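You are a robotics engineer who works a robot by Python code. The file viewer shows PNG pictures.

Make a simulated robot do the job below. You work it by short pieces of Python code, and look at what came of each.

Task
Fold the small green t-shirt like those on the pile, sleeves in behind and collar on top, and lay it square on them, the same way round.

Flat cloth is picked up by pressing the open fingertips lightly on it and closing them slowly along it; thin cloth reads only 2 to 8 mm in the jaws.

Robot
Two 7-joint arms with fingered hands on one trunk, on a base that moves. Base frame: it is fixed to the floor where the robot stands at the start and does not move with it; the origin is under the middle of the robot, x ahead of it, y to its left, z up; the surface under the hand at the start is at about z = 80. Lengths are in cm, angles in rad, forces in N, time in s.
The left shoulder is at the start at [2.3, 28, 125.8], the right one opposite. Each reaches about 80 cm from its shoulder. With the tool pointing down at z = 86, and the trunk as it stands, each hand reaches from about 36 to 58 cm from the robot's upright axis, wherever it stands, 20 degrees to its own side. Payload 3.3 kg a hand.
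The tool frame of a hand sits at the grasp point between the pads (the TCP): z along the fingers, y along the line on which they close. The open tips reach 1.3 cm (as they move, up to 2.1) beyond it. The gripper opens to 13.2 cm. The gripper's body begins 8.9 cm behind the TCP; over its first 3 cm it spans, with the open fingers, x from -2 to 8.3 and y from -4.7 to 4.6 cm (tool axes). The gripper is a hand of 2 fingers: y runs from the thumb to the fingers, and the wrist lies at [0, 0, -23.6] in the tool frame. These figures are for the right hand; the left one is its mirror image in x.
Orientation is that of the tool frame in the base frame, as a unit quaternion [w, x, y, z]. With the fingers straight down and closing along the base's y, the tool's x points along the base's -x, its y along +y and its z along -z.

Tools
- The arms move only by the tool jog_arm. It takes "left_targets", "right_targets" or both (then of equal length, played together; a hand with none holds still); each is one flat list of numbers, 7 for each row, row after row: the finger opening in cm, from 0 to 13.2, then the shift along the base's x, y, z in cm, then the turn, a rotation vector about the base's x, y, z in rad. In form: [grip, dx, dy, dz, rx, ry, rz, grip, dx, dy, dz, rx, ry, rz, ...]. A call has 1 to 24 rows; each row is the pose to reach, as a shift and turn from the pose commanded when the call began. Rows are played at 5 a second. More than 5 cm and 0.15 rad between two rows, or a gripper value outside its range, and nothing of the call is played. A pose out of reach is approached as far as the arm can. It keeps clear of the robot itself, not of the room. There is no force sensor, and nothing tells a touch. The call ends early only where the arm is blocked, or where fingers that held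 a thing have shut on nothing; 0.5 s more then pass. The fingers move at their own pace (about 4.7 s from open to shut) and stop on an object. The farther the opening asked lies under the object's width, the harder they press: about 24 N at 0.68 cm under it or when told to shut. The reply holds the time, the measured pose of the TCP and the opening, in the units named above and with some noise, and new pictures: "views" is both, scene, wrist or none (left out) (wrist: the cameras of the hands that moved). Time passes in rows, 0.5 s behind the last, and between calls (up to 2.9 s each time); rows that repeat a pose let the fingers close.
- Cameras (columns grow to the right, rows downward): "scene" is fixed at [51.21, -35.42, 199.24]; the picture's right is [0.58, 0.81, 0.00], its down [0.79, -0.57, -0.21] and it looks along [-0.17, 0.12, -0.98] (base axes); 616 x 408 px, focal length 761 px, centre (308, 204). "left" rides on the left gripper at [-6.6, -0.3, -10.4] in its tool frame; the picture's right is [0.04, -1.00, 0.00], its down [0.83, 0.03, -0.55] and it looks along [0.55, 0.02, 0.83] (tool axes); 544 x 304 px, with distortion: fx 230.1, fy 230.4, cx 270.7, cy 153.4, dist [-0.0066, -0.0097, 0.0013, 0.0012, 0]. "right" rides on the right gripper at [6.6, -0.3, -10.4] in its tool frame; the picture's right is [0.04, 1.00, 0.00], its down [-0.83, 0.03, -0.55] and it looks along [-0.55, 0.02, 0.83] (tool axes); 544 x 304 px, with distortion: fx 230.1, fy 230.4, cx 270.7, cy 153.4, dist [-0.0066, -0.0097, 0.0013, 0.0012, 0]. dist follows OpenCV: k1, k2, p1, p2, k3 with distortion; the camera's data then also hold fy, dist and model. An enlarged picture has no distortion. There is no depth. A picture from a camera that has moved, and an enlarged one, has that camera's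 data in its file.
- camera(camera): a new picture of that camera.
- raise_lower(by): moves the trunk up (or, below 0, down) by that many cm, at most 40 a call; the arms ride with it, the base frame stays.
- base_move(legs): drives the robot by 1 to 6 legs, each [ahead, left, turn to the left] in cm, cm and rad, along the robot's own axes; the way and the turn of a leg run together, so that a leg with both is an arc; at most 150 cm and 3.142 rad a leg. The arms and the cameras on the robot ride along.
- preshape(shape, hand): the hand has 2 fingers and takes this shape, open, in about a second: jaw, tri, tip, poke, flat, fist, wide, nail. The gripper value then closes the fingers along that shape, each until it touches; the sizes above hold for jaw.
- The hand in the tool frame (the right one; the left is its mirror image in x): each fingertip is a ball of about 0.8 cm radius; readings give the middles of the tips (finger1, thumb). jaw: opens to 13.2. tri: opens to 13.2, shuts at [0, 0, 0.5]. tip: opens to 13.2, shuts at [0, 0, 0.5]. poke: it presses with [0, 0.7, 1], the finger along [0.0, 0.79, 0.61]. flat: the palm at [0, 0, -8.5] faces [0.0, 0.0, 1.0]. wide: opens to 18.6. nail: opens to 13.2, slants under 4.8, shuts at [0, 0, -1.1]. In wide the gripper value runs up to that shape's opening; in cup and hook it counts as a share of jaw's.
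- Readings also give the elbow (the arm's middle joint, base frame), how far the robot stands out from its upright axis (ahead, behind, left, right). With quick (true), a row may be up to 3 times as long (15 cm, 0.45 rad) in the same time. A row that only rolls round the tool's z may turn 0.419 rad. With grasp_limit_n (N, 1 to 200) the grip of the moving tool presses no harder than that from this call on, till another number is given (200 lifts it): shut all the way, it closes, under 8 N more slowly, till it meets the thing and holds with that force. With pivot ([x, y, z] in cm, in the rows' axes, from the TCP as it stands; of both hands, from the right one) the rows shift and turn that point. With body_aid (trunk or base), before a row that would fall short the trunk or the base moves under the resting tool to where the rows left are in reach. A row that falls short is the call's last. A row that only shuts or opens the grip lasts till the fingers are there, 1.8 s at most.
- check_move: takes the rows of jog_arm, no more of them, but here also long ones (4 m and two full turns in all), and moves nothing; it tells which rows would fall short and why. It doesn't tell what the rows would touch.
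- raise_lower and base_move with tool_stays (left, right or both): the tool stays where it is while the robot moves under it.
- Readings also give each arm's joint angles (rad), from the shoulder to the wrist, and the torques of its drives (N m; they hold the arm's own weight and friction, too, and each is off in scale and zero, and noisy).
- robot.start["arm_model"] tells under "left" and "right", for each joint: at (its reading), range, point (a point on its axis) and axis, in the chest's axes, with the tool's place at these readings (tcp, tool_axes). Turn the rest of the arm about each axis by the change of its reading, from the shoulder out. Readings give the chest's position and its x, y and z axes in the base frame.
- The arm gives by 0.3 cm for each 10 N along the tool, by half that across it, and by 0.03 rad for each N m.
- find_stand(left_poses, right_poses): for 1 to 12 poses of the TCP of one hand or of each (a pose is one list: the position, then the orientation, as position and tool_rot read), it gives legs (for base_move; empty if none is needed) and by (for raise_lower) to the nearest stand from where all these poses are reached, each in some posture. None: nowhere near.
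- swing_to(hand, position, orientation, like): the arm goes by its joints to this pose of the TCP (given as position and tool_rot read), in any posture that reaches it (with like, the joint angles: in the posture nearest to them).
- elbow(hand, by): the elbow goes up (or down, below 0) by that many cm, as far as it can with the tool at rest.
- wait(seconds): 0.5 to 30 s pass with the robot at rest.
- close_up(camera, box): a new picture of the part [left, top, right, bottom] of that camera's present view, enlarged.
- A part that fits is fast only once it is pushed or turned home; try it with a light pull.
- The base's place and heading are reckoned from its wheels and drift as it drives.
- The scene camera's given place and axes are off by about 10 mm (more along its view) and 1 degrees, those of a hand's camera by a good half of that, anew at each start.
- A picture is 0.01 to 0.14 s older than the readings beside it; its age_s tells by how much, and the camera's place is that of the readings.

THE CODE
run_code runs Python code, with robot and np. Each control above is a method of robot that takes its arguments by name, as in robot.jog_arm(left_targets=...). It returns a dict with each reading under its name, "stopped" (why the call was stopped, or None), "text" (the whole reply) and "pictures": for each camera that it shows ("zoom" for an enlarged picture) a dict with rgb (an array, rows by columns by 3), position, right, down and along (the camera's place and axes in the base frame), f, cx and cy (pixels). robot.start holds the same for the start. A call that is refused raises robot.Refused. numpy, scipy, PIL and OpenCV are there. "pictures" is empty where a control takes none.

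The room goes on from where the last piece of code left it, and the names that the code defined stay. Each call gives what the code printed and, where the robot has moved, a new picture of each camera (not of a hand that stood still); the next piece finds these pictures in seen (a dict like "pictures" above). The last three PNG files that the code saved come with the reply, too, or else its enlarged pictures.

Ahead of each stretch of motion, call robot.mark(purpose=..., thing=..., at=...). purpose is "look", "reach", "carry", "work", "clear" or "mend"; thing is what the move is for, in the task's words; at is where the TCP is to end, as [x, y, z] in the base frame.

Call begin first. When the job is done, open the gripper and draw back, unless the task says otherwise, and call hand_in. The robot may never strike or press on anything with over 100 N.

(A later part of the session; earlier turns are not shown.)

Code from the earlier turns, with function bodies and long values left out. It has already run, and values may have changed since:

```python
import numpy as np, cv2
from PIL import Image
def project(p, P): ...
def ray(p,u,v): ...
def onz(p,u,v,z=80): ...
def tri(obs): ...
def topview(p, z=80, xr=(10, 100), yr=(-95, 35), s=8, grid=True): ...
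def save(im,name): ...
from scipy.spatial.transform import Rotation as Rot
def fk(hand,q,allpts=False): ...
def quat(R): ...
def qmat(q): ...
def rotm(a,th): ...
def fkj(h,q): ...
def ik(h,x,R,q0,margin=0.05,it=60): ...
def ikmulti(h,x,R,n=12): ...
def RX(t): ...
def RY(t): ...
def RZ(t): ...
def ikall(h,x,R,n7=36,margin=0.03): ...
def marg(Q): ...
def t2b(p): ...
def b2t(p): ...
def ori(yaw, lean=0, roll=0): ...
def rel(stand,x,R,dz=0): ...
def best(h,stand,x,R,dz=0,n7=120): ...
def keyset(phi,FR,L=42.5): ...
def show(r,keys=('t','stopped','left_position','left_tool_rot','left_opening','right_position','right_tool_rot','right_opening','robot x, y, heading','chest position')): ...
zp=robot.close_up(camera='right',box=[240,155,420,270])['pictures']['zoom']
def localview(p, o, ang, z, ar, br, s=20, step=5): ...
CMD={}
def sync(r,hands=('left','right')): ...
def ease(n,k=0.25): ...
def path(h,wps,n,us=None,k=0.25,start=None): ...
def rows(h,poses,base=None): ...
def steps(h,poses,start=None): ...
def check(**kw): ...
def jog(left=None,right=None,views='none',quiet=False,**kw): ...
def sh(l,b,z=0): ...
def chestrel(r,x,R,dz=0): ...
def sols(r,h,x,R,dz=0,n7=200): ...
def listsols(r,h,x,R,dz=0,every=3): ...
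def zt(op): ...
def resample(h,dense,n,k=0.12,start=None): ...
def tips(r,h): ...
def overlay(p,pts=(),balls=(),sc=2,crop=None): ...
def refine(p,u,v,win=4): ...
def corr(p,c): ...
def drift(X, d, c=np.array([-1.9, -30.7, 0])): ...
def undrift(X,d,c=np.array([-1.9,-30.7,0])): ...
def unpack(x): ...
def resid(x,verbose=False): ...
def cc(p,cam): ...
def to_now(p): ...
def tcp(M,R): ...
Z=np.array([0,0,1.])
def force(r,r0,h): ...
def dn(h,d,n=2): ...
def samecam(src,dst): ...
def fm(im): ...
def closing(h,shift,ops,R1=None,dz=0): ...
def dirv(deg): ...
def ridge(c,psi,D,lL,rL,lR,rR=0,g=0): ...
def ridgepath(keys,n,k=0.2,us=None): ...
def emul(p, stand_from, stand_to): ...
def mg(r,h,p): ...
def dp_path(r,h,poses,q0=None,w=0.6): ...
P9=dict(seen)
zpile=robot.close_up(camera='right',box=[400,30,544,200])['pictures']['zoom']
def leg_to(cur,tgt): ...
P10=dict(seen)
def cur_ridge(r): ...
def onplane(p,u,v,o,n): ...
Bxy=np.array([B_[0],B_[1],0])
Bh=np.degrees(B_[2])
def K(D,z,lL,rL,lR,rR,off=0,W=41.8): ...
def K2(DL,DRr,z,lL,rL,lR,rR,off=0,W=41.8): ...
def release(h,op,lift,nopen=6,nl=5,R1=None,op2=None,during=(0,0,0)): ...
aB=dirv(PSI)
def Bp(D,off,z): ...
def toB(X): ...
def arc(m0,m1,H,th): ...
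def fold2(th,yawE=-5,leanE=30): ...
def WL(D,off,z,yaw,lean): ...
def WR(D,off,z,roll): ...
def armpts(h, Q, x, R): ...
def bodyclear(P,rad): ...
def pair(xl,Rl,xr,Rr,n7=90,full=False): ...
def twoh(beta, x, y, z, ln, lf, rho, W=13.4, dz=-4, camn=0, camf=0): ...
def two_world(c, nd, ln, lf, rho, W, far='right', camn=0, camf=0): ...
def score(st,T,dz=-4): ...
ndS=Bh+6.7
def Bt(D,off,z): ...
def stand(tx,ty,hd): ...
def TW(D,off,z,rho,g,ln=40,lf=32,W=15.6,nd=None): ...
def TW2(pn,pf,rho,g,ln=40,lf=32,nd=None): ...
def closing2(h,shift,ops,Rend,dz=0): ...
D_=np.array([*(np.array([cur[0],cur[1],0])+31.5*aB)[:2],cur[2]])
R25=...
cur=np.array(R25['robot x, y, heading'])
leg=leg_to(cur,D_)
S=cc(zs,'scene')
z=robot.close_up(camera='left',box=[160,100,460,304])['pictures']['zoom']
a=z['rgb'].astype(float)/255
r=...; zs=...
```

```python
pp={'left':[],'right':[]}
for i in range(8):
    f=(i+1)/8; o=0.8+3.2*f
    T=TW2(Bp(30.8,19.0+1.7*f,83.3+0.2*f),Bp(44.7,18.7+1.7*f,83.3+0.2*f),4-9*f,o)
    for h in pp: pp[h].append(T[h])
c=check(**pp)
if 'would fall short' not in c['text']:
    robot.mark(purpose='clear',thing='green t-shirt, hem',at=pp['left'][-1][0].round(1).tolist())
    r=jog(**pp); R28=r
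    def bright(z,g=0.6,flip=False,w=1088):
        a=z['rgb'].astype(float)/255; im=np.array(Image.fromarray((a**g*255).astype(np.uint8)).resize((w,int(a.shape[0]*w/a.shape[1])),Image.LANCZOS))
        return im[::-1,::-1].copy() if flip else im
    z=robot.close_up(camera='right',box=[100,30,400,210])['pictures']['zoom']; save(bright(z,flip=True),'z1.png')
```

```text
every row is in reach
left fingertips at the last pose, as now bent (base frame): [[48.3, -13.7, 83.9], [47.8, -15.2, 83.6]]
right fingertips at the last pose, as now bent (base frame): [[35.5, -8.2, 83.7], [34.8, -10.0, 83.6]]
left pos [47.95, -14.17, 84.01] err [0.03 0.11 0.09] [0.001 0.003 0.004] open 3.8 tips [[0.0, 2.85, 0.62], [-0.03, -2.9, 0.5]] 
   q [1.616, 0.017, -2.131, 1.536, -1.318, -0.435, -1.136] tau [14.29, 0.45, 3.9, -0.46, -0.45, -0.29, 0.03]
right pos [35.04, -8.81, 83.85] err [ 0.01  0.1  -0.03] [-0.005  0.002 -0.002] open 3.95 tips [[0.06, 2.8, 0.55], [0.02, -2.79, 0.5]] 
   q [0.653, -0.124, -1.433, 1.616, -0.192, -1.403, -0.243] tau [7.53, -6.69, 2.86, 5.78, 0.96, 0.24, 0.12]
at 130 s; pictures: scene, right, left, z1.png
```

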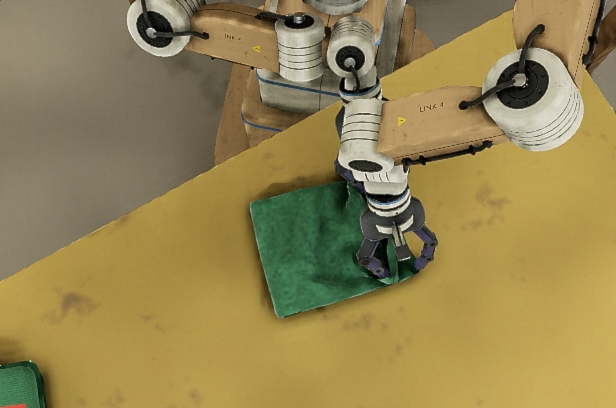

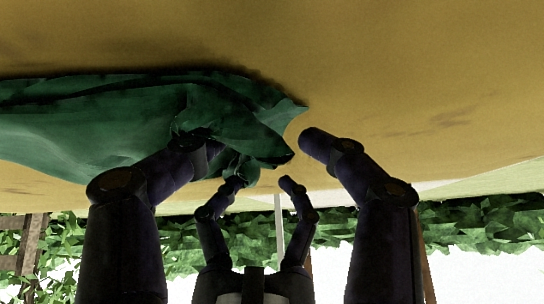

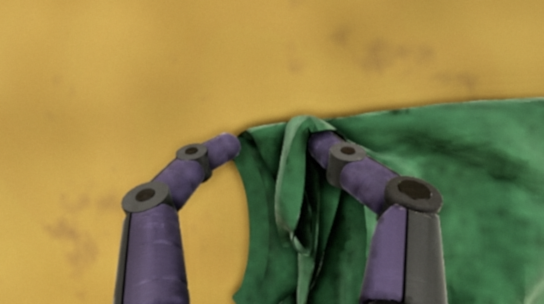

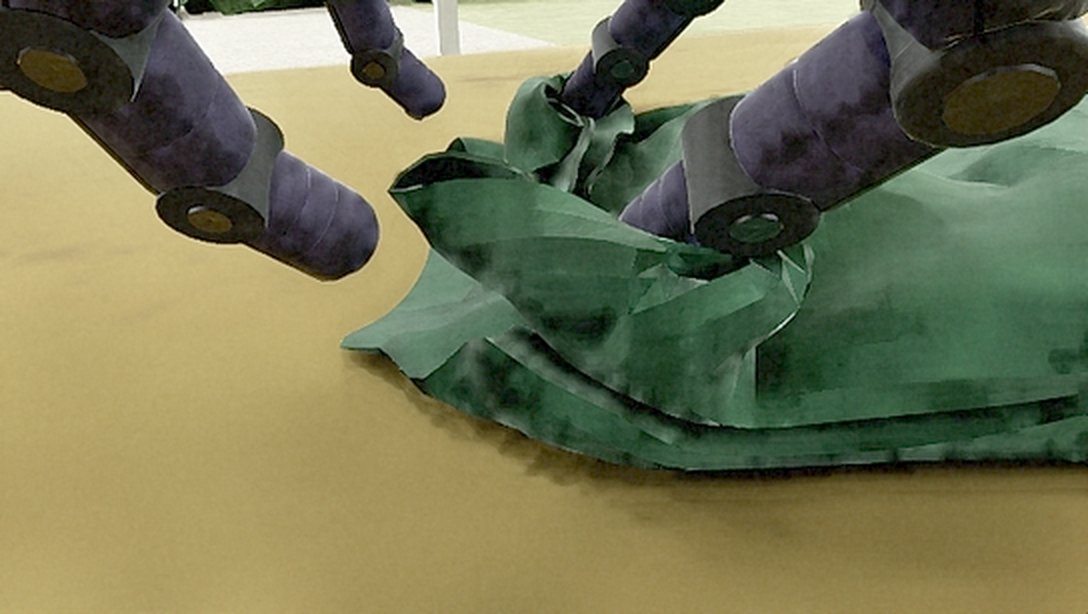

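```python
def TT(offn,offf,z,rho,g=4.0,Dn=30.8,Df=44.7):
    # place of the trailing (fold side) tip given
    T=TW2(Bp(Dn,offn,z),Bp(Df,offf,z),rho,g)
    for h in T:
        y=T[h][1][:,1]; y=y if y@aB>0 else -y; T[h][0]=T[h][0]+y*(g/2+0.85)
    return T
Wp=[TT(19.6,19.4,83.2,-10),TT(20.7,20.6,82.8,-13),TT(20.9,20.9,81.9,-14)]
pp={h:path(h,[w[h] for w in Wp],9,k=0.25) for h in CMD}
upw=TT(19.5,19.5,88,-10)
for h in pp: pp[h]+=path(h,[upw[h]],6,start=pp[h][-1],k=0.3)
c=check(**pp)
if 'would fall short' not in c['text']:
    robot.mark(purpose='work',thing='green t-shirt, smooth the hem flat',at=Wp[-1]['left'][0].round(1).tolist())
    r=jog(**pp); R29=r
    z=robot.close_up(camera='right',box=[100,0,400,170])['pictures']['zoom']; save(bright(z,flip=True),'z1.png')
    zs=robot.close_up(camera='scene',box=[200,110,500,350])['pictures']['zoom']
    save(localview(cc(zs,'scene'),Bxy,Bh,81.2,(20,58),(-15,32),s=18),'z3.png')
```

```text
right hand would fall short: row 12, 13, 14, 15 (row 12: the arm would meet the robot's body; short by 0.6 cm and 0.0 rad; the last pose is in reach with the trunk moved by 5.0 cm; with body_aid the robot looks for a place from which the rows are in reach)
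left fingertips at the last pose, as now bent (base frame): [[50.0, -9.9, 89.0], [47.9, -15.1, 88.1]]
right fingertips at the last pose, as now bent (base frame): [[37.0, -4.8, 89.0], [35.0, -10.0, 88.0]]
at 130 s; pictures: scene
```

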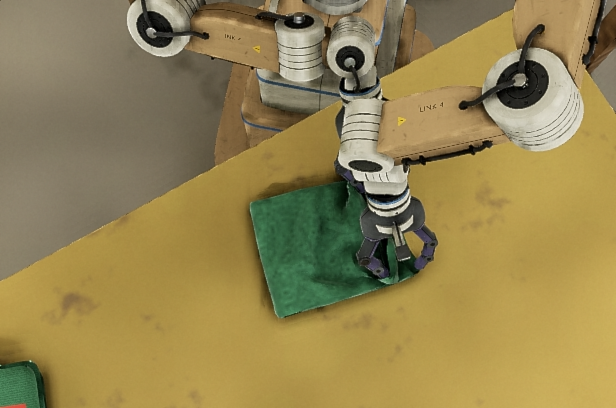

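```python
pp={h:path(h,[w[h] for w in Wp],9,k=0.25) for h in CMD}
u1=TT(20.2,20.2,85.6,-18); u2=TT(12,12,88.5,-12)
for h in pp: pp[h]+=path(h,[u1[h],u2[h]],9,start=pp[h][-1],k=0.25)
c=check(**pp)
if 'would fall short' not in c['text']:
    robot.mark(purpose='work',thing='green t-shirt, smooth the hem flat',at=Wp[-1]['left'][0].round(1).tolist())
    r=jog(**pp); R29=r
    z=robot.close_up(camera='right',box=[160,0,500,190])['pictures']['zoom']; save(bright(z,flip=True),'z1.png')
    zs=robot.close_up(camera='scene',box=[200,110,500,350])['pictures']['zoom']
    save(localview(cc(zs,'scene'),Bxy,Bh,81.2,(20,58),(-15,32),s=18),'z3.png')
```

```text
every row is in reach
left fingertips at the last pose, as now bent (base frame): [[47.2, -16.9, 89.7], [45.2, -22.1, 88.6]]
right fingertips at the last pose, as now bent (base frame): [[34.2, -11.9, 89.7], [32.2, -17.0, 88.5]]
left pos [45.86, -19.47, 89.59] err [0.   0.08 0.08] [0.006 0.003 0.003] open 3.84 tips [[0.0, 2.85, 0.62], [-0.03, -2.9, 0.5]] 
   q [1.782, -0.304, -2.269, 1.206, -1.311, -0.014, -1.253] tau [14.73, 1.75, 2.82, -1.94, -0.52, -0.4, 0.06]
right pos [32.87, -14.35, 89.46] err [ 0.01  0.11 -0.01] [ 0.003  0.    -0.005] open 3.95 tips [[0.06, 2.8, 0.55], [0.02, -2.79, 0.5]] 
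   q [0.37, -0.077, -0.878, 1.911, -0.522, -1.471, -0.452] tau [6.94, -4.78, 1.26, 6.38, 0.75, 0.4, 0.13]
at 134 s; pictures: scene, right, left, z1.png, z3.png
```

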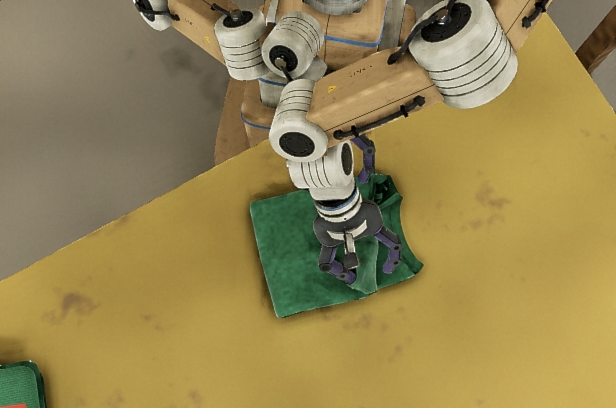

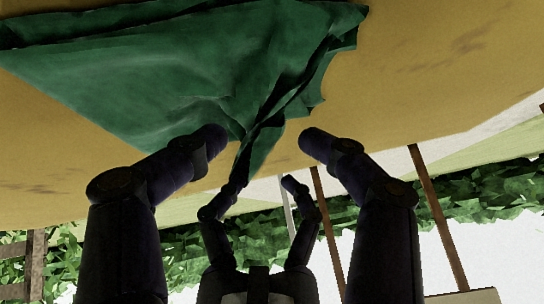

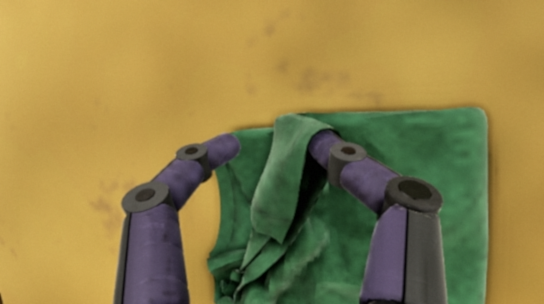

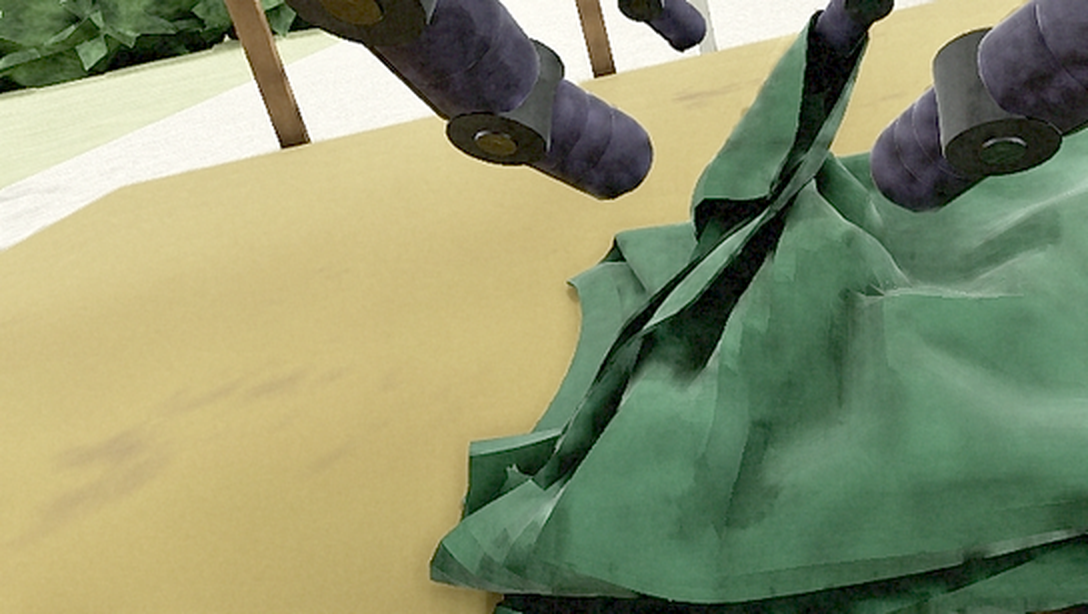

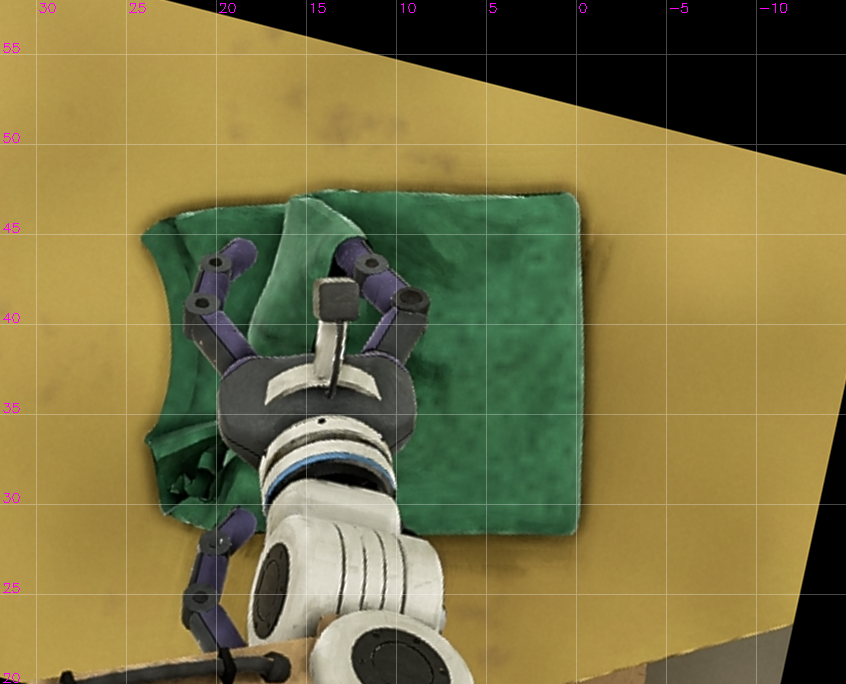

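```python
z=robot.close_up(camera='right',box=[190,100,330,220])['pictures']['zoom']; save(bright(z,flip=True,w=800),'z1.png')
z=robot.close_up(camera='left',box=[220,90,400,260])['pictures']['zoom']; save(bright(z,0.7,w=800),'z2.png')
print([toB(t) for t in tips(R29,'left')])
```

```text
[array([44.73, 17.68, 89.68]), array([44.7 , 12.03, 88.57])]
at 134 s; pictures: z1.png, z2.png
```

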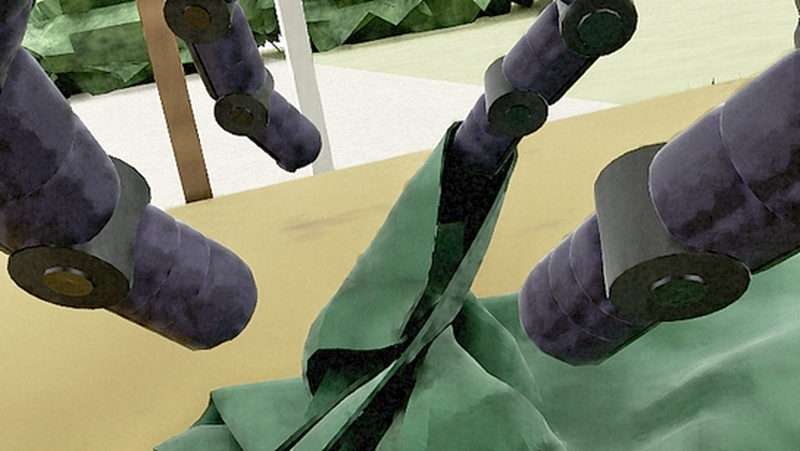

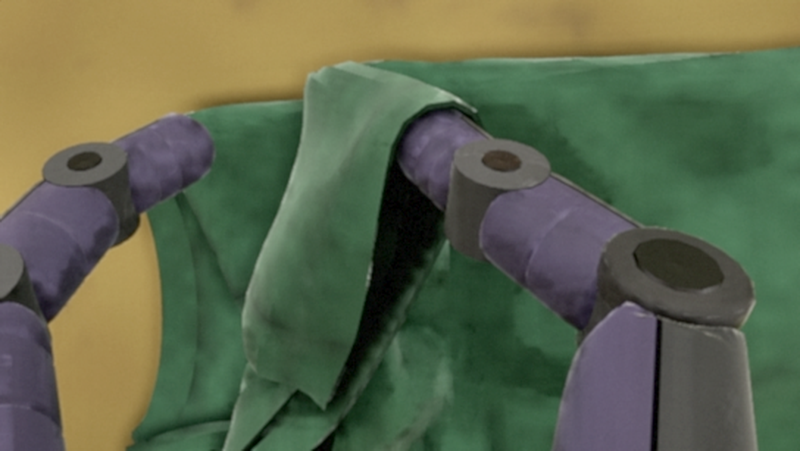

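```python
for Dw,rh in ((42.0,8),(42.8,8),(43.5,5),(44,0)):
    w1=TT(0,17,86.6,-4,Df=44.6)['left']; w2=TT(0,20.2,83.0,rh,Df=44.4)['left']; w3=TT(0,16.6,85.3,rh,Df=Dw)['left']
    pL=path('left',[w1,w2],9,k=0.3); pL+=path('left',[w3],7,start=pL[-1],k=0.3)
    c=check(left=pL)
    if 'would fall short' not in c['text']:
        print(Dw,rh)
        robot.mark(purpose='mend',thing='green t-shirt, hem corner hooked on a fingertip',at=w3[0].round(1).tolist())
        r=jog(left=pL); R30=r
        z=robot.close_up(camera='right',box=[160,0,420,230])['pictures']['zoom']; save(bright(z,flip=True,w=900),'z1.png')
        break
```

```text
every row is in reach
left fingertips at the last pose, as now bent (base frame): [[46.4, -11.6, 84.5], [44.3, -16.8, 85.4]]
42.0 8
left pos [45.09, -14.07, 85.41] err [0.01 0.05 0.09] [-0.002 -0.004  0.002] open 3.84 tips [[0.0, 2.85, 0.62], [-0.03, -2.9, 0.5]] 
   q [1.676, 0.117, -2.14, 1.838, -1.227, -0.6, -0.904] tau [13.17, 0.14, 3.93, -0.19, -0.44, -0.36, 0.07]
at 138 s; pictures: scene, left, z1.png
```

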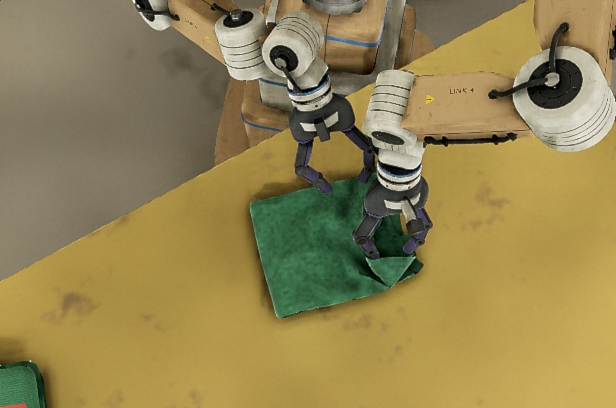

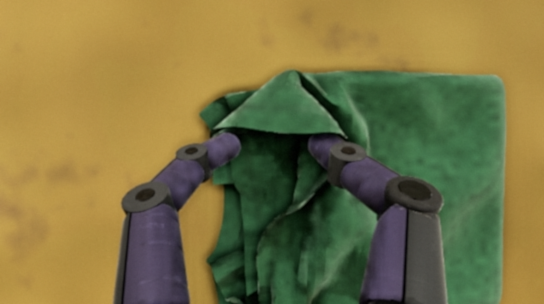

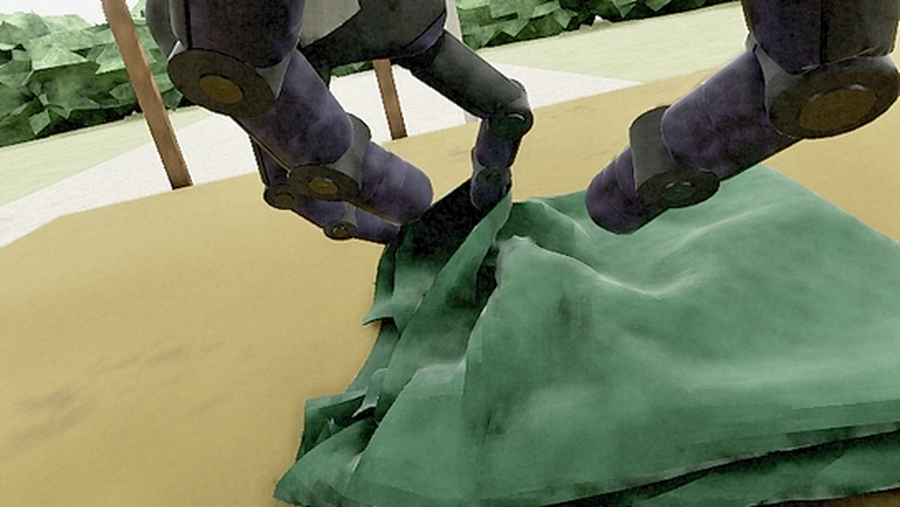

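```python
for Dw,rh in ((39.3,14),(39.5,10),(40,8)):
    w1=TT(0,16.0,85.4,rh,Df=Dw+0.6)['left']; w2=TT(0,15.3,87.6,rh,Df=Dw)['left']
    pL=path('left',[w1,w2],7,k=0.3)
    pR=path('right',[TW2(Bp(30.4,10.5,89),Bp(45,10,89),-8,4.0)['right']],7,k=0.3)
    c=check(left=pL,right=pR)
    if 'would fall short' not in c['text']:
        print(Dw,rh)
        robot.mark(purpose='mend',thing='green t-shirt, hem corner hooked on a fingertip',at=w2[0].round(1).tolist())
        r=jog(left=pL,right=pR); R31=r
        z=robot.close_up(camera='right',box=[220,0,480,200])['pictures']['zoom']; save(bright(z,flip=True,w=900),'z1.png')
        z=robot.close_up(camera='left',box=[170,30,430,260])['pictures']['zoom']; save(bright(z,0.7,w=800),'z2.png')
        break
```

```text
every row is in reach
left fingertips at the last pose, as now bent (base frame): [[43.4, -12.0, 86.2], [41.3, -17.1, 87.7]]
right fingertips at the last pose, as now bent (base frame): [[32.3, -15.7, 89.4], [30.3, -20.9, 88.6]]
39.3 14
left pos [42.1, -14.29, 87.4] err [0.01 0.07 0.08] [ 0.002  0.002 -0.   ] open 3.84 tips [[0.0, 2.85, 0.62], [-0.03, -2.9, 0.5]] 
   q [1.703, 0.113, -2.094, 1.977, -1.279, -0.658, -0.73] tau [12.94, 0.07, 4.43, -0.19, -0.42, -0.3, 0.07]
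right pos [30.96, -18.17, 89.39] err [0.02 0.11 0.01] [ 0.003  0.001 -0.002] open 3.95 tips [[0.06, 2.8, 0.55], [0.02, -2.79, 0.5]] 
   q [0.305, -0.059, -0.744, 1.974, -0.588, -1.513, -0.574] tau [6.79, -4.18, 0.72, 6.79, 0.79, 0.49, 0.14]
at 140 s; pictures: scene, right, left, z1.png, z2.png
```

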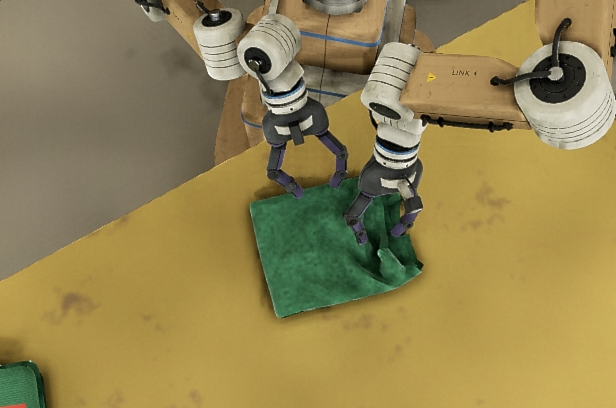

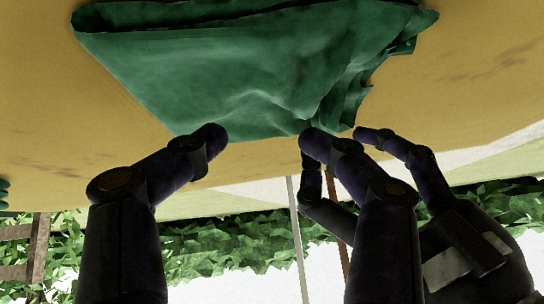

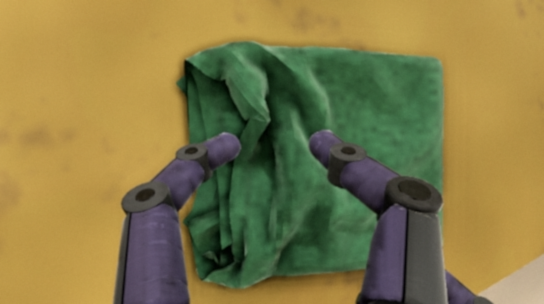

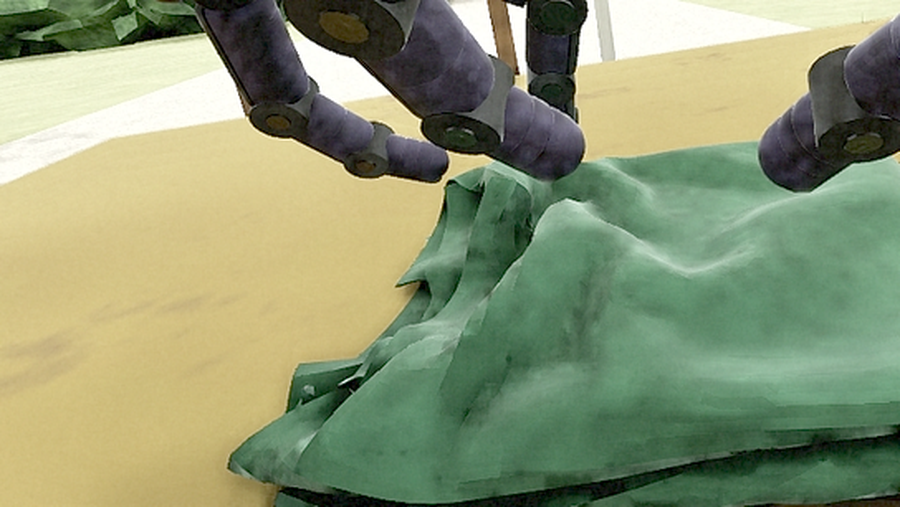

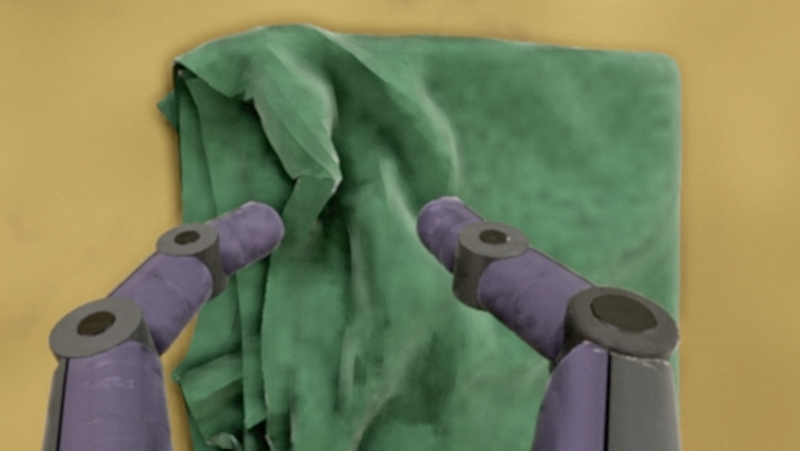

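```python
P31=dict(seen)
zp_c=cc(zp,'right'); zq=cc(zpile,'right')
Xp=tri([(zp_c,411,134),(zq,369,218)]); print('print corner',Xp)
print('door corner',tri([(zp_c,334.5,158.5),(zq,436,178)]),tri([(zp_c,333,201),(zq,432,128)]))
print('roof',tri([(zp_c,255,187),(zq,542,139)]))
ims=[localview(p,(32,-81),-117,zz,(-16,18),(-14,14),s=14) for p,zz in ((zp_c,85.0),(cc(P9['right'],'right'),85.0),(cc(P10['right'],'right'),85.0))]
save(np.hstack(ims),'pile_local.png')
```

```text
print corner (array([ 32.11562845, -70.8860949 ,  86.06349844]), [np.float64(0.08877610376958496), np.float64(0.08877610376959869)])
door corner (array([ 32.60355411, -76.35663968,  85.25378464]), [np.float64(0.047854285888042025), np.float64(0.04785428588807556)]) (array([ 36.40281036, -78.15128211,  85.73260719]), [np.float64(0.01190065028053482), np.float64(0.01190065028054297)])
roof (array([ 31.85416896, -82.45720768,  85.6500291 ]), [np.float64(0.0124397242834417), np.float64(0.012439724283416977)])
at 140 s; pictures: pile_local.png
```

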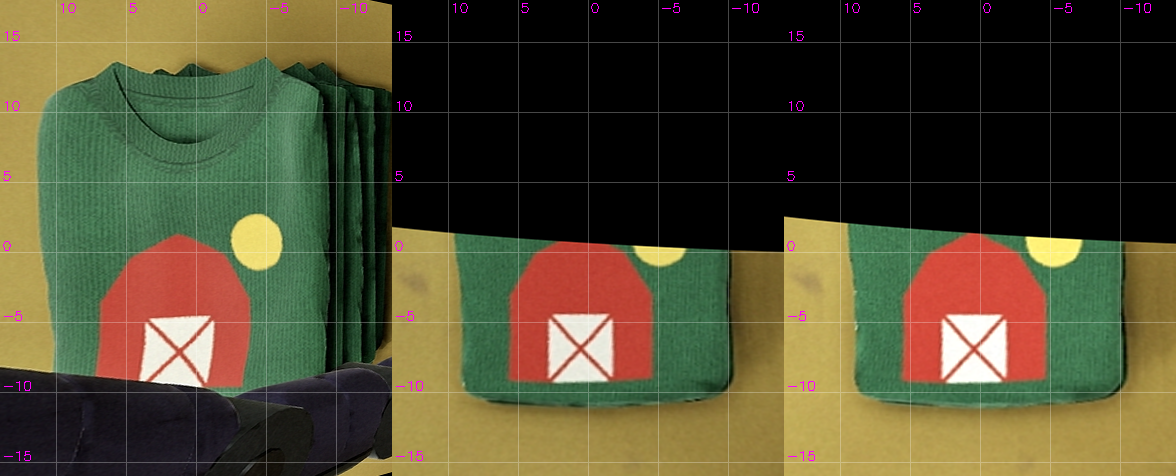

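```python
PO=np.array([31.69,-80.84,0]); PU=dirv(-117); PN=dirv(-27)
def Pp(u,b,z): return PO+PU*u+PN*b+Z*z
ndP=-27+6.7
print('lay')
for hd in (-45,-52,-60):
  for ln,lf in ((36,28),(28,20)):
    for by in (-44,-38,-32,-26,-20):
        out=[score((1.5,by,hd),two_world(b2t(Pp(u,0,z)),ndP,ln,lf,rho,13.6,'left'))[0] for u,z,rho in ((16,109,65),(10,105,60),(2,98,52),(-8,88.8,40),(-12,89,40))]
        if min(out)>0.0: print(hd,(ln,lf),by,np.round(out,2))
print('grasp')
for hd in (-40,-46,-52):
  for ln,lf in ((36,28),(28,20)):
    for by in (-10,-6,-2,2):
        out=[score((1.5,by,hd),two_world(Bt(37.8,o,z),ndS,ln,lf,rho,13.6,'left'))[0] for o,z,rho in ((1.1,81.4,-9),(2.7,81.4,-19),(0,95,0),(-6,106,25),(-12,111,40))]
        if min(out)>0.0: print(hd,(ln,lf),by,np.round(out,2))
```

```text
lay
grasp
-40 (36, 28) -2 [0.23 0.16 0.15 0.03 0.  ]
-40 (28, 20) -2 [0.18 0.1  0.18 0.12 0.07]
-46 (36, 28) -2 [0.24 0.18 0.23 0.06 0.05]
-46 (36, 28) 2 [0.22 0.14 0.15 0.18 0.16]
-46 (28, 20) -2 [0.22 0.18 0.22 0.06 0.03]
-46 (28, 20) 2 [0.18 0.08 0.17 0.15 0.11]
-52 (36, 28) -2 [0.21 0.08 0.21 0.05 0.05]
-52 (36, 28) 2 [0.28 0.22 0.25 0.13 0.12]
-52 (28, 20) 2 [0.26 0.2  0.27 0.08 0.06]
at 140 s; pictures: none, as the robot has not moved
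```

```python
for hd in (-45,-55,-65):
  for ln,lf in ((36,28),):
    for by in (-44,-38,-32,-26,-20,-14):
        out=[score((1.5,by,hd),two_world(b2t(Pp(u,0,z)),ndP,ln,lf,rho,13.6,'left'))[0] for u,z,rho in ((16,109,65),(16,109,50),(10,105,60),(2,98,52),(2,98,35),(-8,88.8,40),(-8,88.8,25),(-12,89,35))]
        print(hd,(ln,lf),by,np.round(out,2))
```

```text
-45 (36, 28) -44 [-1.    0.06 -1.   -1.   -1.   -1.    0.07 -1.  ]
-45 (36, 28) -38 [ 0.05 -1.   -1.    0.05  0.12  0.08  0.2  -1.  ]
-45 (36, 28) -32 [-1.   -1.   -1.    0.18  0.13  0.22  0.31  0.13]
-45 (36, 28) -26 [-1.   -1.   -1.   -1.   -1.    0.33 -1.    0.25]
-45 (36, 28) -20 [-1 -1 -1 -1 -1 -1 -1 -1]
-45 (36, 28) -14 [-1 -1 -1 -1 -1 -1 -1 -1]
-55 (36, 28) -44 [ 0.06  0.08  0.04 -1.    0.1  -1.   -1.   -1.  ]
-55 (36, 28) -38 [ 0.22  0.23  0.18  0.14  0.2  -1.   -1.   -1.  ]
-55 (36, 28) -32 [ 0.16 -1.    0.34  0.23  0.26 -1.    0.11 -1.  ]
-55 (36, 28) -26 [-1.   -1.   -1.    0.3   0.11  0.09  0.18 -1.  ]
-55 (36, 28) -20 [-1.   -1.   -1.   -1.   -1.    0.14 -1.    0.08]
-55 (36, 28) -14 [-1 -1 -1 -1 -1 -1 -1 -1]
-65 (36, 28) -44 [ 0.16  0.16  0.03 -1.   -1.   -1.   -1.   -1.  ]
-65 (36, 28) -38 [ 0.23  0.2   0.11 -1.   -1.   -1.   -1.   -1.  ]
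-65 (36, 28) -32 [ 0.26  0.22  0.16 -1.    0.05 -1.   -1.   -1.  ]
-65 (36, 28) -26 [-1.   -1.    0.17  0.04  0.08 -1.   -1.   -1.  ]
-65 (36, 28) -20 [-1 -1 -1 -1 -1 -1 -1 -1]
-65 (36, 28) -14 [-1 -1 -1 -1 -1 -1 -1 -1]
at 140 s; pictures: none, as the robot has not moved
```

```python
def bestpose(st,c,nd,rhos,leans,W=13.6):
    b=(-2,)
    for ln,lf in leans:
        for rho in rhos:
            s_=score(st,two_world(c,nd,ln,lf,rho,W,'left'))[0]
            if s_>b[0]: b=(round(float(s_),2),ln,lf,rho)
    return b
LE=[(42,34),(36,28),(28,20),(20,12)]
for hd in (-48,-52,-56):
    for by in (-35,-32,-29):
        st=(4,by,hd)
        print(st,[bestpose(st,b2t(Pp(u,0,z)),ndP,rh,LE) for u,z,rh in ((16,109,(55,65,75)),(9,104,(45,55,65)),(1,97,(35,45,55)),(-8.5,88.8,(20,28,36)))])
```

```text
(4, -35, -48) [(0.17, 42, 34, 75), (0.21, 42, 34, 45), (0.26, 42, 34, 35), (0.33, 42, 34, 20)]
(4, -32, -48) [(-1.0, 42, 34, 55), (0.22, 42, 34, 65), (0.31, 42, 34, 35), (0.33, 42, 34, 20)]
(4, -29, -48) [(-1.0, 42, 34, 55), (0.08, 42, 34, 65), (0.32, 42, 34, 45), (0.34, 36, 28, 28)]
(4, -35, -52) [(0.27, 42, 34, 75), (0.27, 42, 34, 45), (0.32, 42, 34, 35), (0.3, 42, 34, 20)]
(4, -32, -52) [(0.15, 36, 28, 75), (0.32, 42, 34, 55), (0.33, 42, 34, 35), (0.33, 42, 34, 20)]
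(4, -29, -52) [(-1.0, 42, 34, 55), (0.3, 42, 34, 65), (0.33, 36, 28, 45), (0.33, 42, 34, 20)]
(4, -35, -56) [(0.33, 42, 34, 65), (0.33, 42, 34, 45), (0.33, 42, 34, 35), (0.24, 42, 34, 20)]
(4, -32, -56) [(0.35, 36, 28, 75), (0.33, 42, 34, 45), (0.33, 42, 34, 35), (0.27, 42, 34, 20)]
(4, -29, -56) [(-1.0, 42, 34, 55), (0.38, 36, 28, 65), (0.33, 36, 28, 45), (0.31, 42, 34, 20)]
at 140 s; pictures: none, as the robot has not moved
```

```python
E_=stand(3.5,1.5,-52); cur=np.array(R31['robot x, y, heading'])
LN,LF=38,30
hov=TW2(Bp(30.6,1.0,87.5),Bp(44.3,1.0,87.5),-9,4.4,LN,LF); low=TW2(Bp(31,1.0,81.3),Bp(44.7,1.0,81.3),-9,4.4,LN,LF); cl=TW2(Bp(31,2.7,81.3),Bp(44.7,2.7,81.3),-18,0,LN,LF)
st={h:emul(CMD[h],cur,E_) for h in CMD}; print({h:toB(st[h][0]) for h in st})
pp={h:path(h,[hov[h]],8,start=st[h],k=0.3) for h in CMD}
def PW(u,z,rho,b=0,g=0,W=13.7,ln=None,lf=None,nd=-27):
    n=dirv(nd); c=Pp(u,b,z); return TW2(c-n*W/2,c+n*W/2,rho,g,LN if ln is None else ln,LF if lf is None else lf,nd=nd)
F_=stand(4,-33.5,-53)
lift=[TW2(Bp(31,2,92),Bp(44.7,2,92),-8,0,LN,LF),TW2(Bp(32,-2,104),Bp(45.7,-2,104),15,0,LN,LF),TW2(Bp(34,-13,111),Bp(47.7,-13,111),48,0,LN,LF)]
lay=[PW(15,112,72),PW(9,104,54),PW(1,97,40),PW(-8.4,88.8,26)]
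c=check(**{h:[emul(p,E_,cur) for p in pp[h][1::2]+[low[h],cl[h]]+[w[h] for w in lift]]+[emul(w[h],F_,cur) for w in lay] for h in pp})
print(leg_to(cur,E_))
```

```text
{'left': array([40.35,  4.09, 87.32]), 'right': array([30.  , -1.63, 89.38])}
left hand would fall short: row 6, 7 (row 6: the arm would meet the robot's body; short by 1.6 cm and 0.175 rad; another posture of the arm reaches the last pose; with body_aid the robot looks for a place from which the rows are in reach)
right hand would fall short: row 3, 4, 9, 10, 11, 12, 13 (row 3: the arm would meet the robot's body; short by 1.0 cm and 0.07 rad; another posture of the arm reaches the last pose; with body_aid the robot looks for a place from which the rows are in reach)
left fingertips at the last pose, as now bent (base frame): [[53.1, -23.0, 87.6], [51.8, -27.9, 90.1]]
right fingertips at the last pose, as now bent (base frame): [[39.7, -19.6, 87.6], [38.5, -24.5, 90.1]]
[5.49, -2.52, -0.2065]
at 140 s; pictures: scene
```

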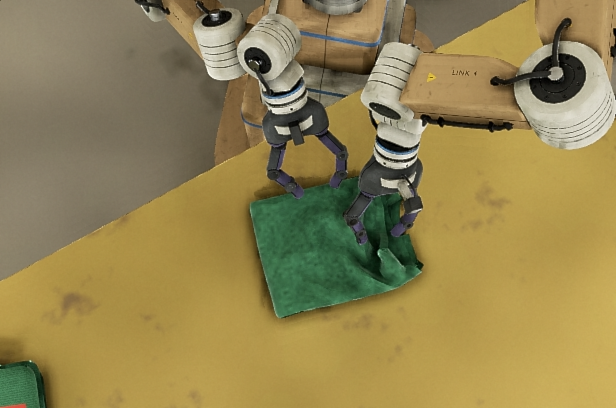

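```python
def relq(stand3,T):
    out={}
    for h in T:
        p=emul(T[h],stand3,cur); out[h]=chestrel(R31,p[0],p[1])
    return pair(*out['left'],*out['right'],n7=150)
print('now',R31['left_joint angles'],R31['right_joint angles'])
for nm,s3,T in [('hov',E_,hov),('low',E_,low),('cl',E_,cl)]+[('lift',E_,w) for w in lift]+[('lay',F_,w) for w in lay]:
    sc,ql,qr=relq(s3,T); print(nm,round(sc,2),np.round(ql,2),np.round(qr,2))
for h in ('left','right'):
    p=emul(low[h],E_,cur); print(h); listsols(R31,h,p[0],p[1],every=8)
```

```text
now [1.703, 0.113, -2.094, 1.977, -1.279, -0.658, -0.73] [0.305, -0.059, -0.744, 1.974, -0.588, -1.513, -0.574]
hov 0.08 [ 1.73 -0.32 -2.28  1.13 -1.33  0.05 -1.1 ] [ 0.75  0.05 -0.97  1.82 -1.37 -1.08  0.42]
low 0.21 [ 0.83 -0.16 -0.61  0.94 -1.23 -1.8  -2.33] [ 0.17 -0.09 -0.68  1.75 -0.35 -1.23 -1.1 ]
cl 0.17 [ 0.92 -0.23 -0.62  0.7  -1.26 -1.83 -2.33] [ 0.12 -0.19 -0.48  1.71 -0.68 -1.17 -0.94]
lift 0.15 [ 1.9  -0.26 -2.27  1.33 -1.31  0.12 -1.02] [ 1.54  0.03 -1.71  1.92 -1.06 -0.67  1.14]
lift 0.19 [ 2.16  0.04 -2.02  1.65 -1.25 -0.03 -0.86] [ 2.17 -0.21 -1.79  1.91 -1.23 -0.27  1.42]
lift 0.04 [ 0.89 -0.2  -0.31  1.66 -0.49 -1.6  -2.93] [ 2.32 -0.32 -1.95  1.79 -1.42 -0.27  1.14]
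lay 0.22 [ 1.17 -0.17 -0.7   0.91 -0.16 -0.65 -2.65] [ 1.35  0.23 -1.42  1.72  0.01 -1.79 -1.46]
lay 0.23 [ 1.04 -0.1  -0.62  1.11 -0.34 -0.96 -2.77] [ 1.13  0.12 -1.28  1.69 -0.   -1.78 -1.34]
lay 0.27 [ 0.91  0.03 -0.58  1.31 -0.61 -1.17 -2.69] [ 0.98 -0.02 -1.28  1.61  0.02 -1.73 -1.18]
lay 0.24 [ 0.73  0.14 -0.51  1.45 -0.77 -1.31 -2.73] [ 0.84 -0.17 -1.32  1.43 -0.06 -1.56 -0.9 ]
left
[ 0.72 -0.06 -0.79  1.21 -0.46 -1.81 -2.97] m 0.03 elbow(chest) [ 22.  24. -21.] wrist [ 40.   5. -19.]
[ 0.73 -0.03 -0.98  1.24  0.09 -1.81  2.91] m 0.09 elbow(chest) [ 22.  25. -21.] wrist [ 40.   5. -19.]
[ 0.75 -0.11 -0.68  1.13 -0.82 -1.82 -2.7 ] m 0.19 elbow(chest) [ 23.  23. -20.] wrist [ 40.   5. -19.]
[ 0.76 -0.03 -1.1   1.21  0.46 -1.81  2.64] m 0.19 elbow(chest) [ 23.  25. -20.] wrist [ 40.   5. -19.]
[ 0.78 -0.05 -1.16  1.17  0.66 -1.82  2.49] m 0.19 elbow(chest) [ 23.  24. -20.] wrist [ 40.   5. -19.]
[ 0.8  -0.15 -0.61  1.   -1.13 -1.81 -2.43] m 0.19 elbow(chest) [ 24.  22. -18.] wrist [ 40.   5. -19.]
[ 0.82 -0.16 -0.61  0.96 -1.19 -1.81 -2.37] m 0.2 elbow(chest) [ 24.  22. -18.] wrist [ 40.   5. -19.]
[ 0.82 -0.23 -1.23  0.83  1.38 -1.75  1.84] m 0.08 elbow(chest) [ 23.  19. -18.] wrist [ 40.   5. -19.]
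[ 0.85 -0.17 -0.61  0.91 -1.28 -1.79 -2.28] m 0.19 elbow(chest) [ 25.  22. -17.] wrist [ 40.   5. -19.]
[ 1.44 -0.29 -2.09  0.82 -1.4  -0.26 -1.33] m 0.06 elbow(chest) [29. 17. -5.] wrist [ 40.   5. -19.]
right
[-0.04 -0.37 -0.58  1.76  0.34 -1.23 -2.05] m 0.04 elbow(chest) [  3. -16. -27.] wrist [ 27.  -5. -21.]
[-0.   -0.29 -0.6   1.76  0.17 -1.25 -1.81] m 0.12 elbow(chest) [  4. -18. -28.] wrist [ 27.  -5. -21.]
[ 0.05 -0.22 -0.63  1.76 -0.01 -1.25 -1.57] m 0.19 elbow(chest) [  5. -20. -28.] wrist [ 27.  -5. -21.]
[ 0.1  -0.15 -0.65  1.76 -0.19 -1.25 -1.33] m 0.25 elbow(chest) [  7. -22. -28.] wrist [ 27.  -5. -21.]
[ 0.17 -0.09 -0.68  1.75 -0.36 -1.23 -1.09] m 0.31 elbow(chest) [  9. -24. -28.] wrist [ 27.  -5. -21.]
[ 0.25 -0.03 -0.74  1.74 -0.51 -1.21 -0.85] m 0.37 elbow(chest) [ 11. -25. -28.] wrist [ 27.  -5. -21.]
[ 0.34  0.03 -0.82  1.73 -0.63 -1.17 -0.61] m 0.43 elbow(chest) [ 14. -27. -27.] wrist [ 27.  -5. -21.]
[ 0.46  0.09 -0.93  1.72 -0.72 -1.11 -0.37] m 0.49 elbow(chest) [ 16. -28. -25.] wrist [ 27.  -5. -21.]
[ 0.61  0.14 -1.09  1.72 -0.77 -1.05 -0.13] m 0.54 elbow(chest) [ 20. -30. -23.] wrist [ 27.  -5. -21.]
[ 0.79  0.18 -1.3   1.72 -0.77 -0.97  0.1 ] m 0.58 elbow(chest) [ 23. -30. -20.] wrist [ 27.  -5. -21.]
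[ 0.99  0.18 -1.55  1.72 -0.72 -0.88  0.34] m 0.58 elbow(chest) [ 26. -30. -16.] wrist [ 27.  -5. -21.]
[ 1.21  0.13 -1.81  1.73 -0.63 -0.79  0.58] m 0.53 elbow(chest) [ 29. -29. -11.] wrist [ 27.  -5. -21.]
[ 1.42  0.03 -2.08  1.74 -0.51 -0.71  0.82] m 0.43 elbow(chest) [ 30. -26.  -6.] wrist [ 27.  -5. -21.]
[ 1.61 -0.13 -2.33  1.75 -0.36 -0.65  1.06] m 0.23 elbow(chest) [ 30. -22.  -1.] wrist [ 27.  -5. -21.]
at 140 s; pictures: none, as the robot has not moved
```

```python
def blend(a,b,wxy,wz,wr):
    ma=a[0]+0.5*a[1][:,2]; mb=b[0]+0.5*b[1][:,2]; m=ma+(mb-ma)*np.array([wxy,wxy,wz])
    R=Rot.from_rotvec(wr*Rot.from_matrix(b[1]@a[1].T).as_rotvec()).as_matrix()@a[1]
    return [tcp(m,R),R,b[2]]
def shortrows(c): 
    return {h:c.get(h+' hand would fall short','')[:75] for h in ('left','right') if c.get(h+' hand would fall short')}
def trial(E_,F_,prof,ln,lf,rtop=68):
    global LN,LF
    LN,LF=ln,lf
    hov=TW2(Bp(30.6,1.0,87.0),Bp(44.3,1.0,87.0),-6,4.4,LN,LF); low=TW2(Bp(31,1.0,81.3),Bp(44.7,1.0,81.3),-9,4.4,LN,LF); cl=TW2(Bp(31,2.7,81.3),Bp(44.7,2.7,81.3),-16,0,LN,LF)
    lay=[PW(15,112,rtop),PW(12,107,rtop-8),PW(9,104,54),PW(1,97,40),PW(-4,92,32),PW(-8.4,88.8,26)]
    seq={}
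    for h in CMD:
        st=emul(CMD[h],cur,E_); top=emul(lay[0][h],F_,E_)
        a=path(h,[hov[h]],3,start=st,k=0)+[low[h],cl[h]]+[blend(cl[h],top,*w) for w in prof]
        seq[h]=[emul(p,E_,cur) for p in a]+[emul(w[h],F_,cur) for w in lay]
    return robot.check_move(**{h+'_targets':rows(h,p) for h,p in seq.items()})
profA=[(0,.2,.08),(0.05,.4,.25),(0.15,.6,.45),(0.35,.8,.65),(0.65,.93,.85)]
profB=[(0,.2,.15),(0.1,.4,.38),(0.25,.6,.6),(0.5,.8,.8),(0.75,.93,.92)]
for tx,by,hd in [(3.5,-2,-52),(3.5,-4,-48),(2,-2,-52),(2,-4,-46),(1.5,0,-48)]:
    for nm,prof in (('A',profA),('B',profB)):
        c=trial(stand(tx,by,hd),stand(4,-33.5,-53),prof,38,30); print((tx,by,hd),nm,shortrows(c))
```

```text
(3.5, -2, -52) A {'right': 'row 7, 8, 9, 10, 11, 12, 13, 14, 15, 16 (row 7: the arm would meet the robo'}
(3.5, -2, -52) B {'right': 'row 7, 8, 9, 10, 11, 12, 13, 14, 15, 16 (row 7: the arm would meet the robo'}
(3.5, -4, -48) A {'right': 'row 8, 9, 10, 11, 12 (row 8: joint 6 at its end (1 is at the shoulder); sho'}
(3.5, -4, -48) B {'right': 'row 8, 9, 10, 11 (row 8: joint 6 at its end (1 is at the shoulder); short b'}
(2, -2, -52) A {'right': 'row 3, 7, 8, 9, 10, 11, 12, 13, 14, 15, 16 (row 3: the arm would meet the r'}
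(2, -2, -52) B {'right': 'row 3, 7, 8, 9, 10, 11, 12, 13, 14, 15, 16 (row 3: the arm would meet the r'}
(2, -4, -46) A {'right': 'row 8, 9, 10, 11, 12 (row 8: joint 6 at its end (1 is at the shoulder); sho'}
(2, -4, -46) B {'right': 'row 8, 9, 10, 11 (row 8: joint 6 at its end (1 is at the shoulder); short b'}
(1.5, 0, -48) A {'left': "row 5 (row 5: the arm would meet the robot's body; short by 1.7 cm and 0.12", 'right': "row 8, 9, 10, 11, 12, 13, 14, 15, 16 (row 8: the arm would meet the robot's"}
(1.5, 0, -48) B {'left': "row 5 (row 5: the arm would meet the robot's body; short by 1.7 cm and 0.12", 'right': 'row 9, 10 (row 9: joint 6 at its end (1 is at the shoulder); short by 9.5 c'}
at 140 s; pictures: scene
```

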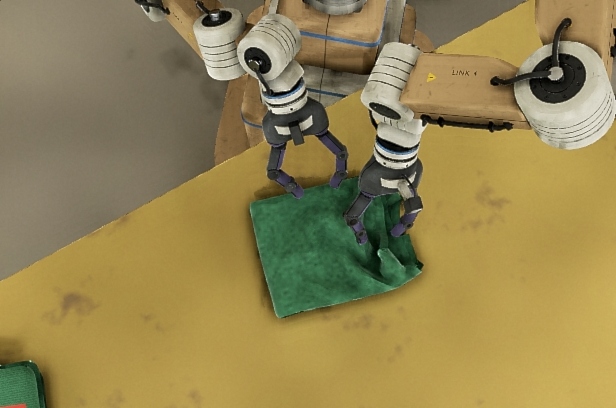

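```python
def trial(E_,F_,prof,ln,lf,up=0,rtop=68,ztop=112):
    global LN,LF
    LN,LF=ln,lf
    hov=TW2(Bp(30.6,1.0,87.0),Bp(44.3,1.0,87.0),-6,4.4,LN,LF); low=TW2(Bp(31,1.0,81.3),Bp(44.7,1.0,81.3),-9,4.4,LN,LF); cl=TW2(Bp(31,2.7,81.3),Bp(44.7,2.7,81.3),-16,0,LN,LF)
    lay=[PW(15,ztop-up,rtop),PW(12,107-up,rtop-8),PW(9,104-up,54),PW(1,97-up,40),PW(-4,92-up,32),PW(-8.4,88.8-up,26)]
    seq={}
    for h in CMD:
        st=emul(CMD[h],cur,E_); top=emul(lay[0][h],F_,E_)
        a=path(h,[hov[h]],3,start=st,k=0)+[low[h],cl[h]]+[blend(cl[h],top,*w) for w in prof]
        seq[h]=[emul(p,E_,cur) for p in a]+[emul(w[h],F_,cur) for w in lay]
    return robot.check_move(**{h+'_targets':rows(h,p) for h,p in seq.items()})
profC=[(0.1,.15,.2),(0.25,.33,.45),(0.42,.52,.68),(0.6,.72,.85),(0.8,.9,.96)]
profD=[(0.1,.2,.2),(0.25,.4,.4),(0.42,.6,.6),(0.6,.8,.8),(0.8,.92,.92)]
for tx,by,hd in [(3.5,-4,-48),(2,-3,-46)]:
    for up in (0,8,14):
        for nm,prof in (('B',profB),('C',profC),('D',profD)):
            c=trial(stand(tx,by,hd),stand(4,-33.5,-53),prof,38,30,up); print((tx,by,hd),up,nm,shortrows(c))
```

```text
(3.5, -4, -48) 0 B {'right': 'row 8, 9, 10, 11 (row 8: joint 6 at its end (1 is at the shoulder); short b'}
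(3.5, -4, -48) 0 C {'right': 'row 9 (row 9: joint 6 at its end (1 is at the shoulder); short by 2.9 cm an'}
(3.5, -4, -48) 0 D {'right': 'row 9, 10 (row 9: joint 6 at its end (1 is at the shoulder); short by 6.4 c'}
(3.5, -4, -48) 8 B {'right': 'row 9 (row 9: joint 6 at its end (1 is at the shoulder); short by 4.7 cm an'}
(3.5, -4, -48) 8 C {}
(3.5, -4, -48) 8 D {}
(3.5, -4, -48) 14 B {'right': "row 16 (row 16: the arm would meet the robot's body; short by 3.4 cm and 0."}
(3.5, -4, -48) 14 C {'right': "row 16 (row 16: the arm would meet the robot's body; short by 3.3 cm and 0."}
(3.5, -4, -48) 14 D {'right': "row 16 (row 16: the arm would meet the robot's body; short by 3.4 cm and 0."}
(2, -3, -46) 0 B {'right': 'row 8, 9, 10, 11 (row 8: joint 6 at its end (1 is at the shoulder); short b'}
(2, -3, -46) 0 C {}
(2, -3, -46) 0 D {'right': 'row 9 (row 9: joint 6 at its end (1 is at the shoulder); short by 2.0 cm an'}
(2, -3, -46) 8 B {}
(2, -3, -46) 8 C {}
(2, -3, -46) 8 D {}
(2, -3, -46) 14 B {'right': "row 16 (row 16: the arm would meet the robot's body; short by 3.3 cm and 0."}
(2, -3, -46) 14 C {'right': "row 16 (row 16: the arm would meet the robot's body; short by 3.1 cm and 0."}
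(2, -3, -46) 14 D {'right': "row 16 (row 16: the arm would meet the robot's body; short by 3.4 cm and 0."}
at 140 s; pictures: scene
```

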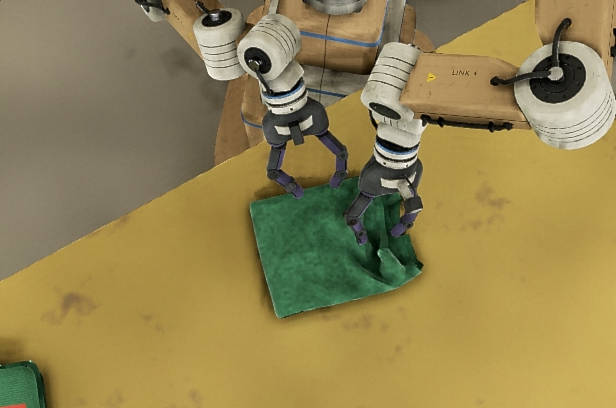

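```python
E_=stand(2,-3,-46); LN,LF=38,30
hov=TW2(Bp(30.6,1.0,87.0),Bp(44.3,1.0,87.0),-6,4.4,LN,LF)
print({h:toB(emul(CMD[h],cur,E_)[0]) for h in CMD})
robot.mark(purpose='reach',thing='folded green t-shirt, fold end',at=hov['left'][0].round(1).tolist())
r=robot.base_move(legs=[leg_to(cur,E_)]); show(r); sync(r); R32=r
if not r['stopped']:
    pp={h:path(h,[hov[h]],8,k=0.3) for h in CMD}; print([steps(h,pp[h]) for h in pp])
    c=check(**pp)
    if 'would fall short' not in c['text']: r=jog(**pp); R33=r
```

```text
{'left': array([41.31,  3.91, 87.32]), 'right': array([31.62, -2.87, 89.38])}
t 141.1
stopped None
left_position [38.83, -28.68, 87.41]
left_tool_rot [0.237, 0.192, 0.936, -0.178]
left_opening 3.84
right_position [27.34, -31.38, 89.4]
right_tool_rot [0.346, 0.246, 0.905, -0.016]
right_opening 3.95
robot x, y, heading [1.02, -3.24, -0.919]
chest position [1.92, -3.91, 121.95]
[(np.float64(0.7), 0.065), (np.float64(0.83), 0.022)]
every row is in reach
left fingertips at the last pose, as now bent (base frame): [[41.8, -29.7, 87.2], [39.7, -34.9, 86.7]]
right fingertips at the last pose, as now bent (base frame): [[29.0, -24.7, 87.3], [27.0, -29.9, 86.7]]
left pos [40.47, -32.11, 87.41] err [-0.02  0.1  -0.02] [0.001 0.    0.   ] open 4.14 tips [[-0.03, 2.89, 0.59], [0.02, -3.06, 0.54]] 
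   q [1.717, -0.202, -2.155, 1.346, -1.349, -0.152, -1.054] tau [13.79, 1.18, 3.53, -0.9, -0.49, -0.36, 0.04]
right pos [27.7, -27.19, 87.37] err [ 0.02  0.01 -0.02] [ 0.    -0.005 -0.   ] open 4.26 tips [[-0.04, 2.88, 0.53], [0.02, -2.99, 0.51]] 
   q [0.326, -0.054, -0.871, 1.923, -0.599, -1.484, -0.545] tau [5.9, -5.74, 1.33, 6.82, 0.53, 0.59, 0.07]
at 143 s; pictures: scene, right, left
```

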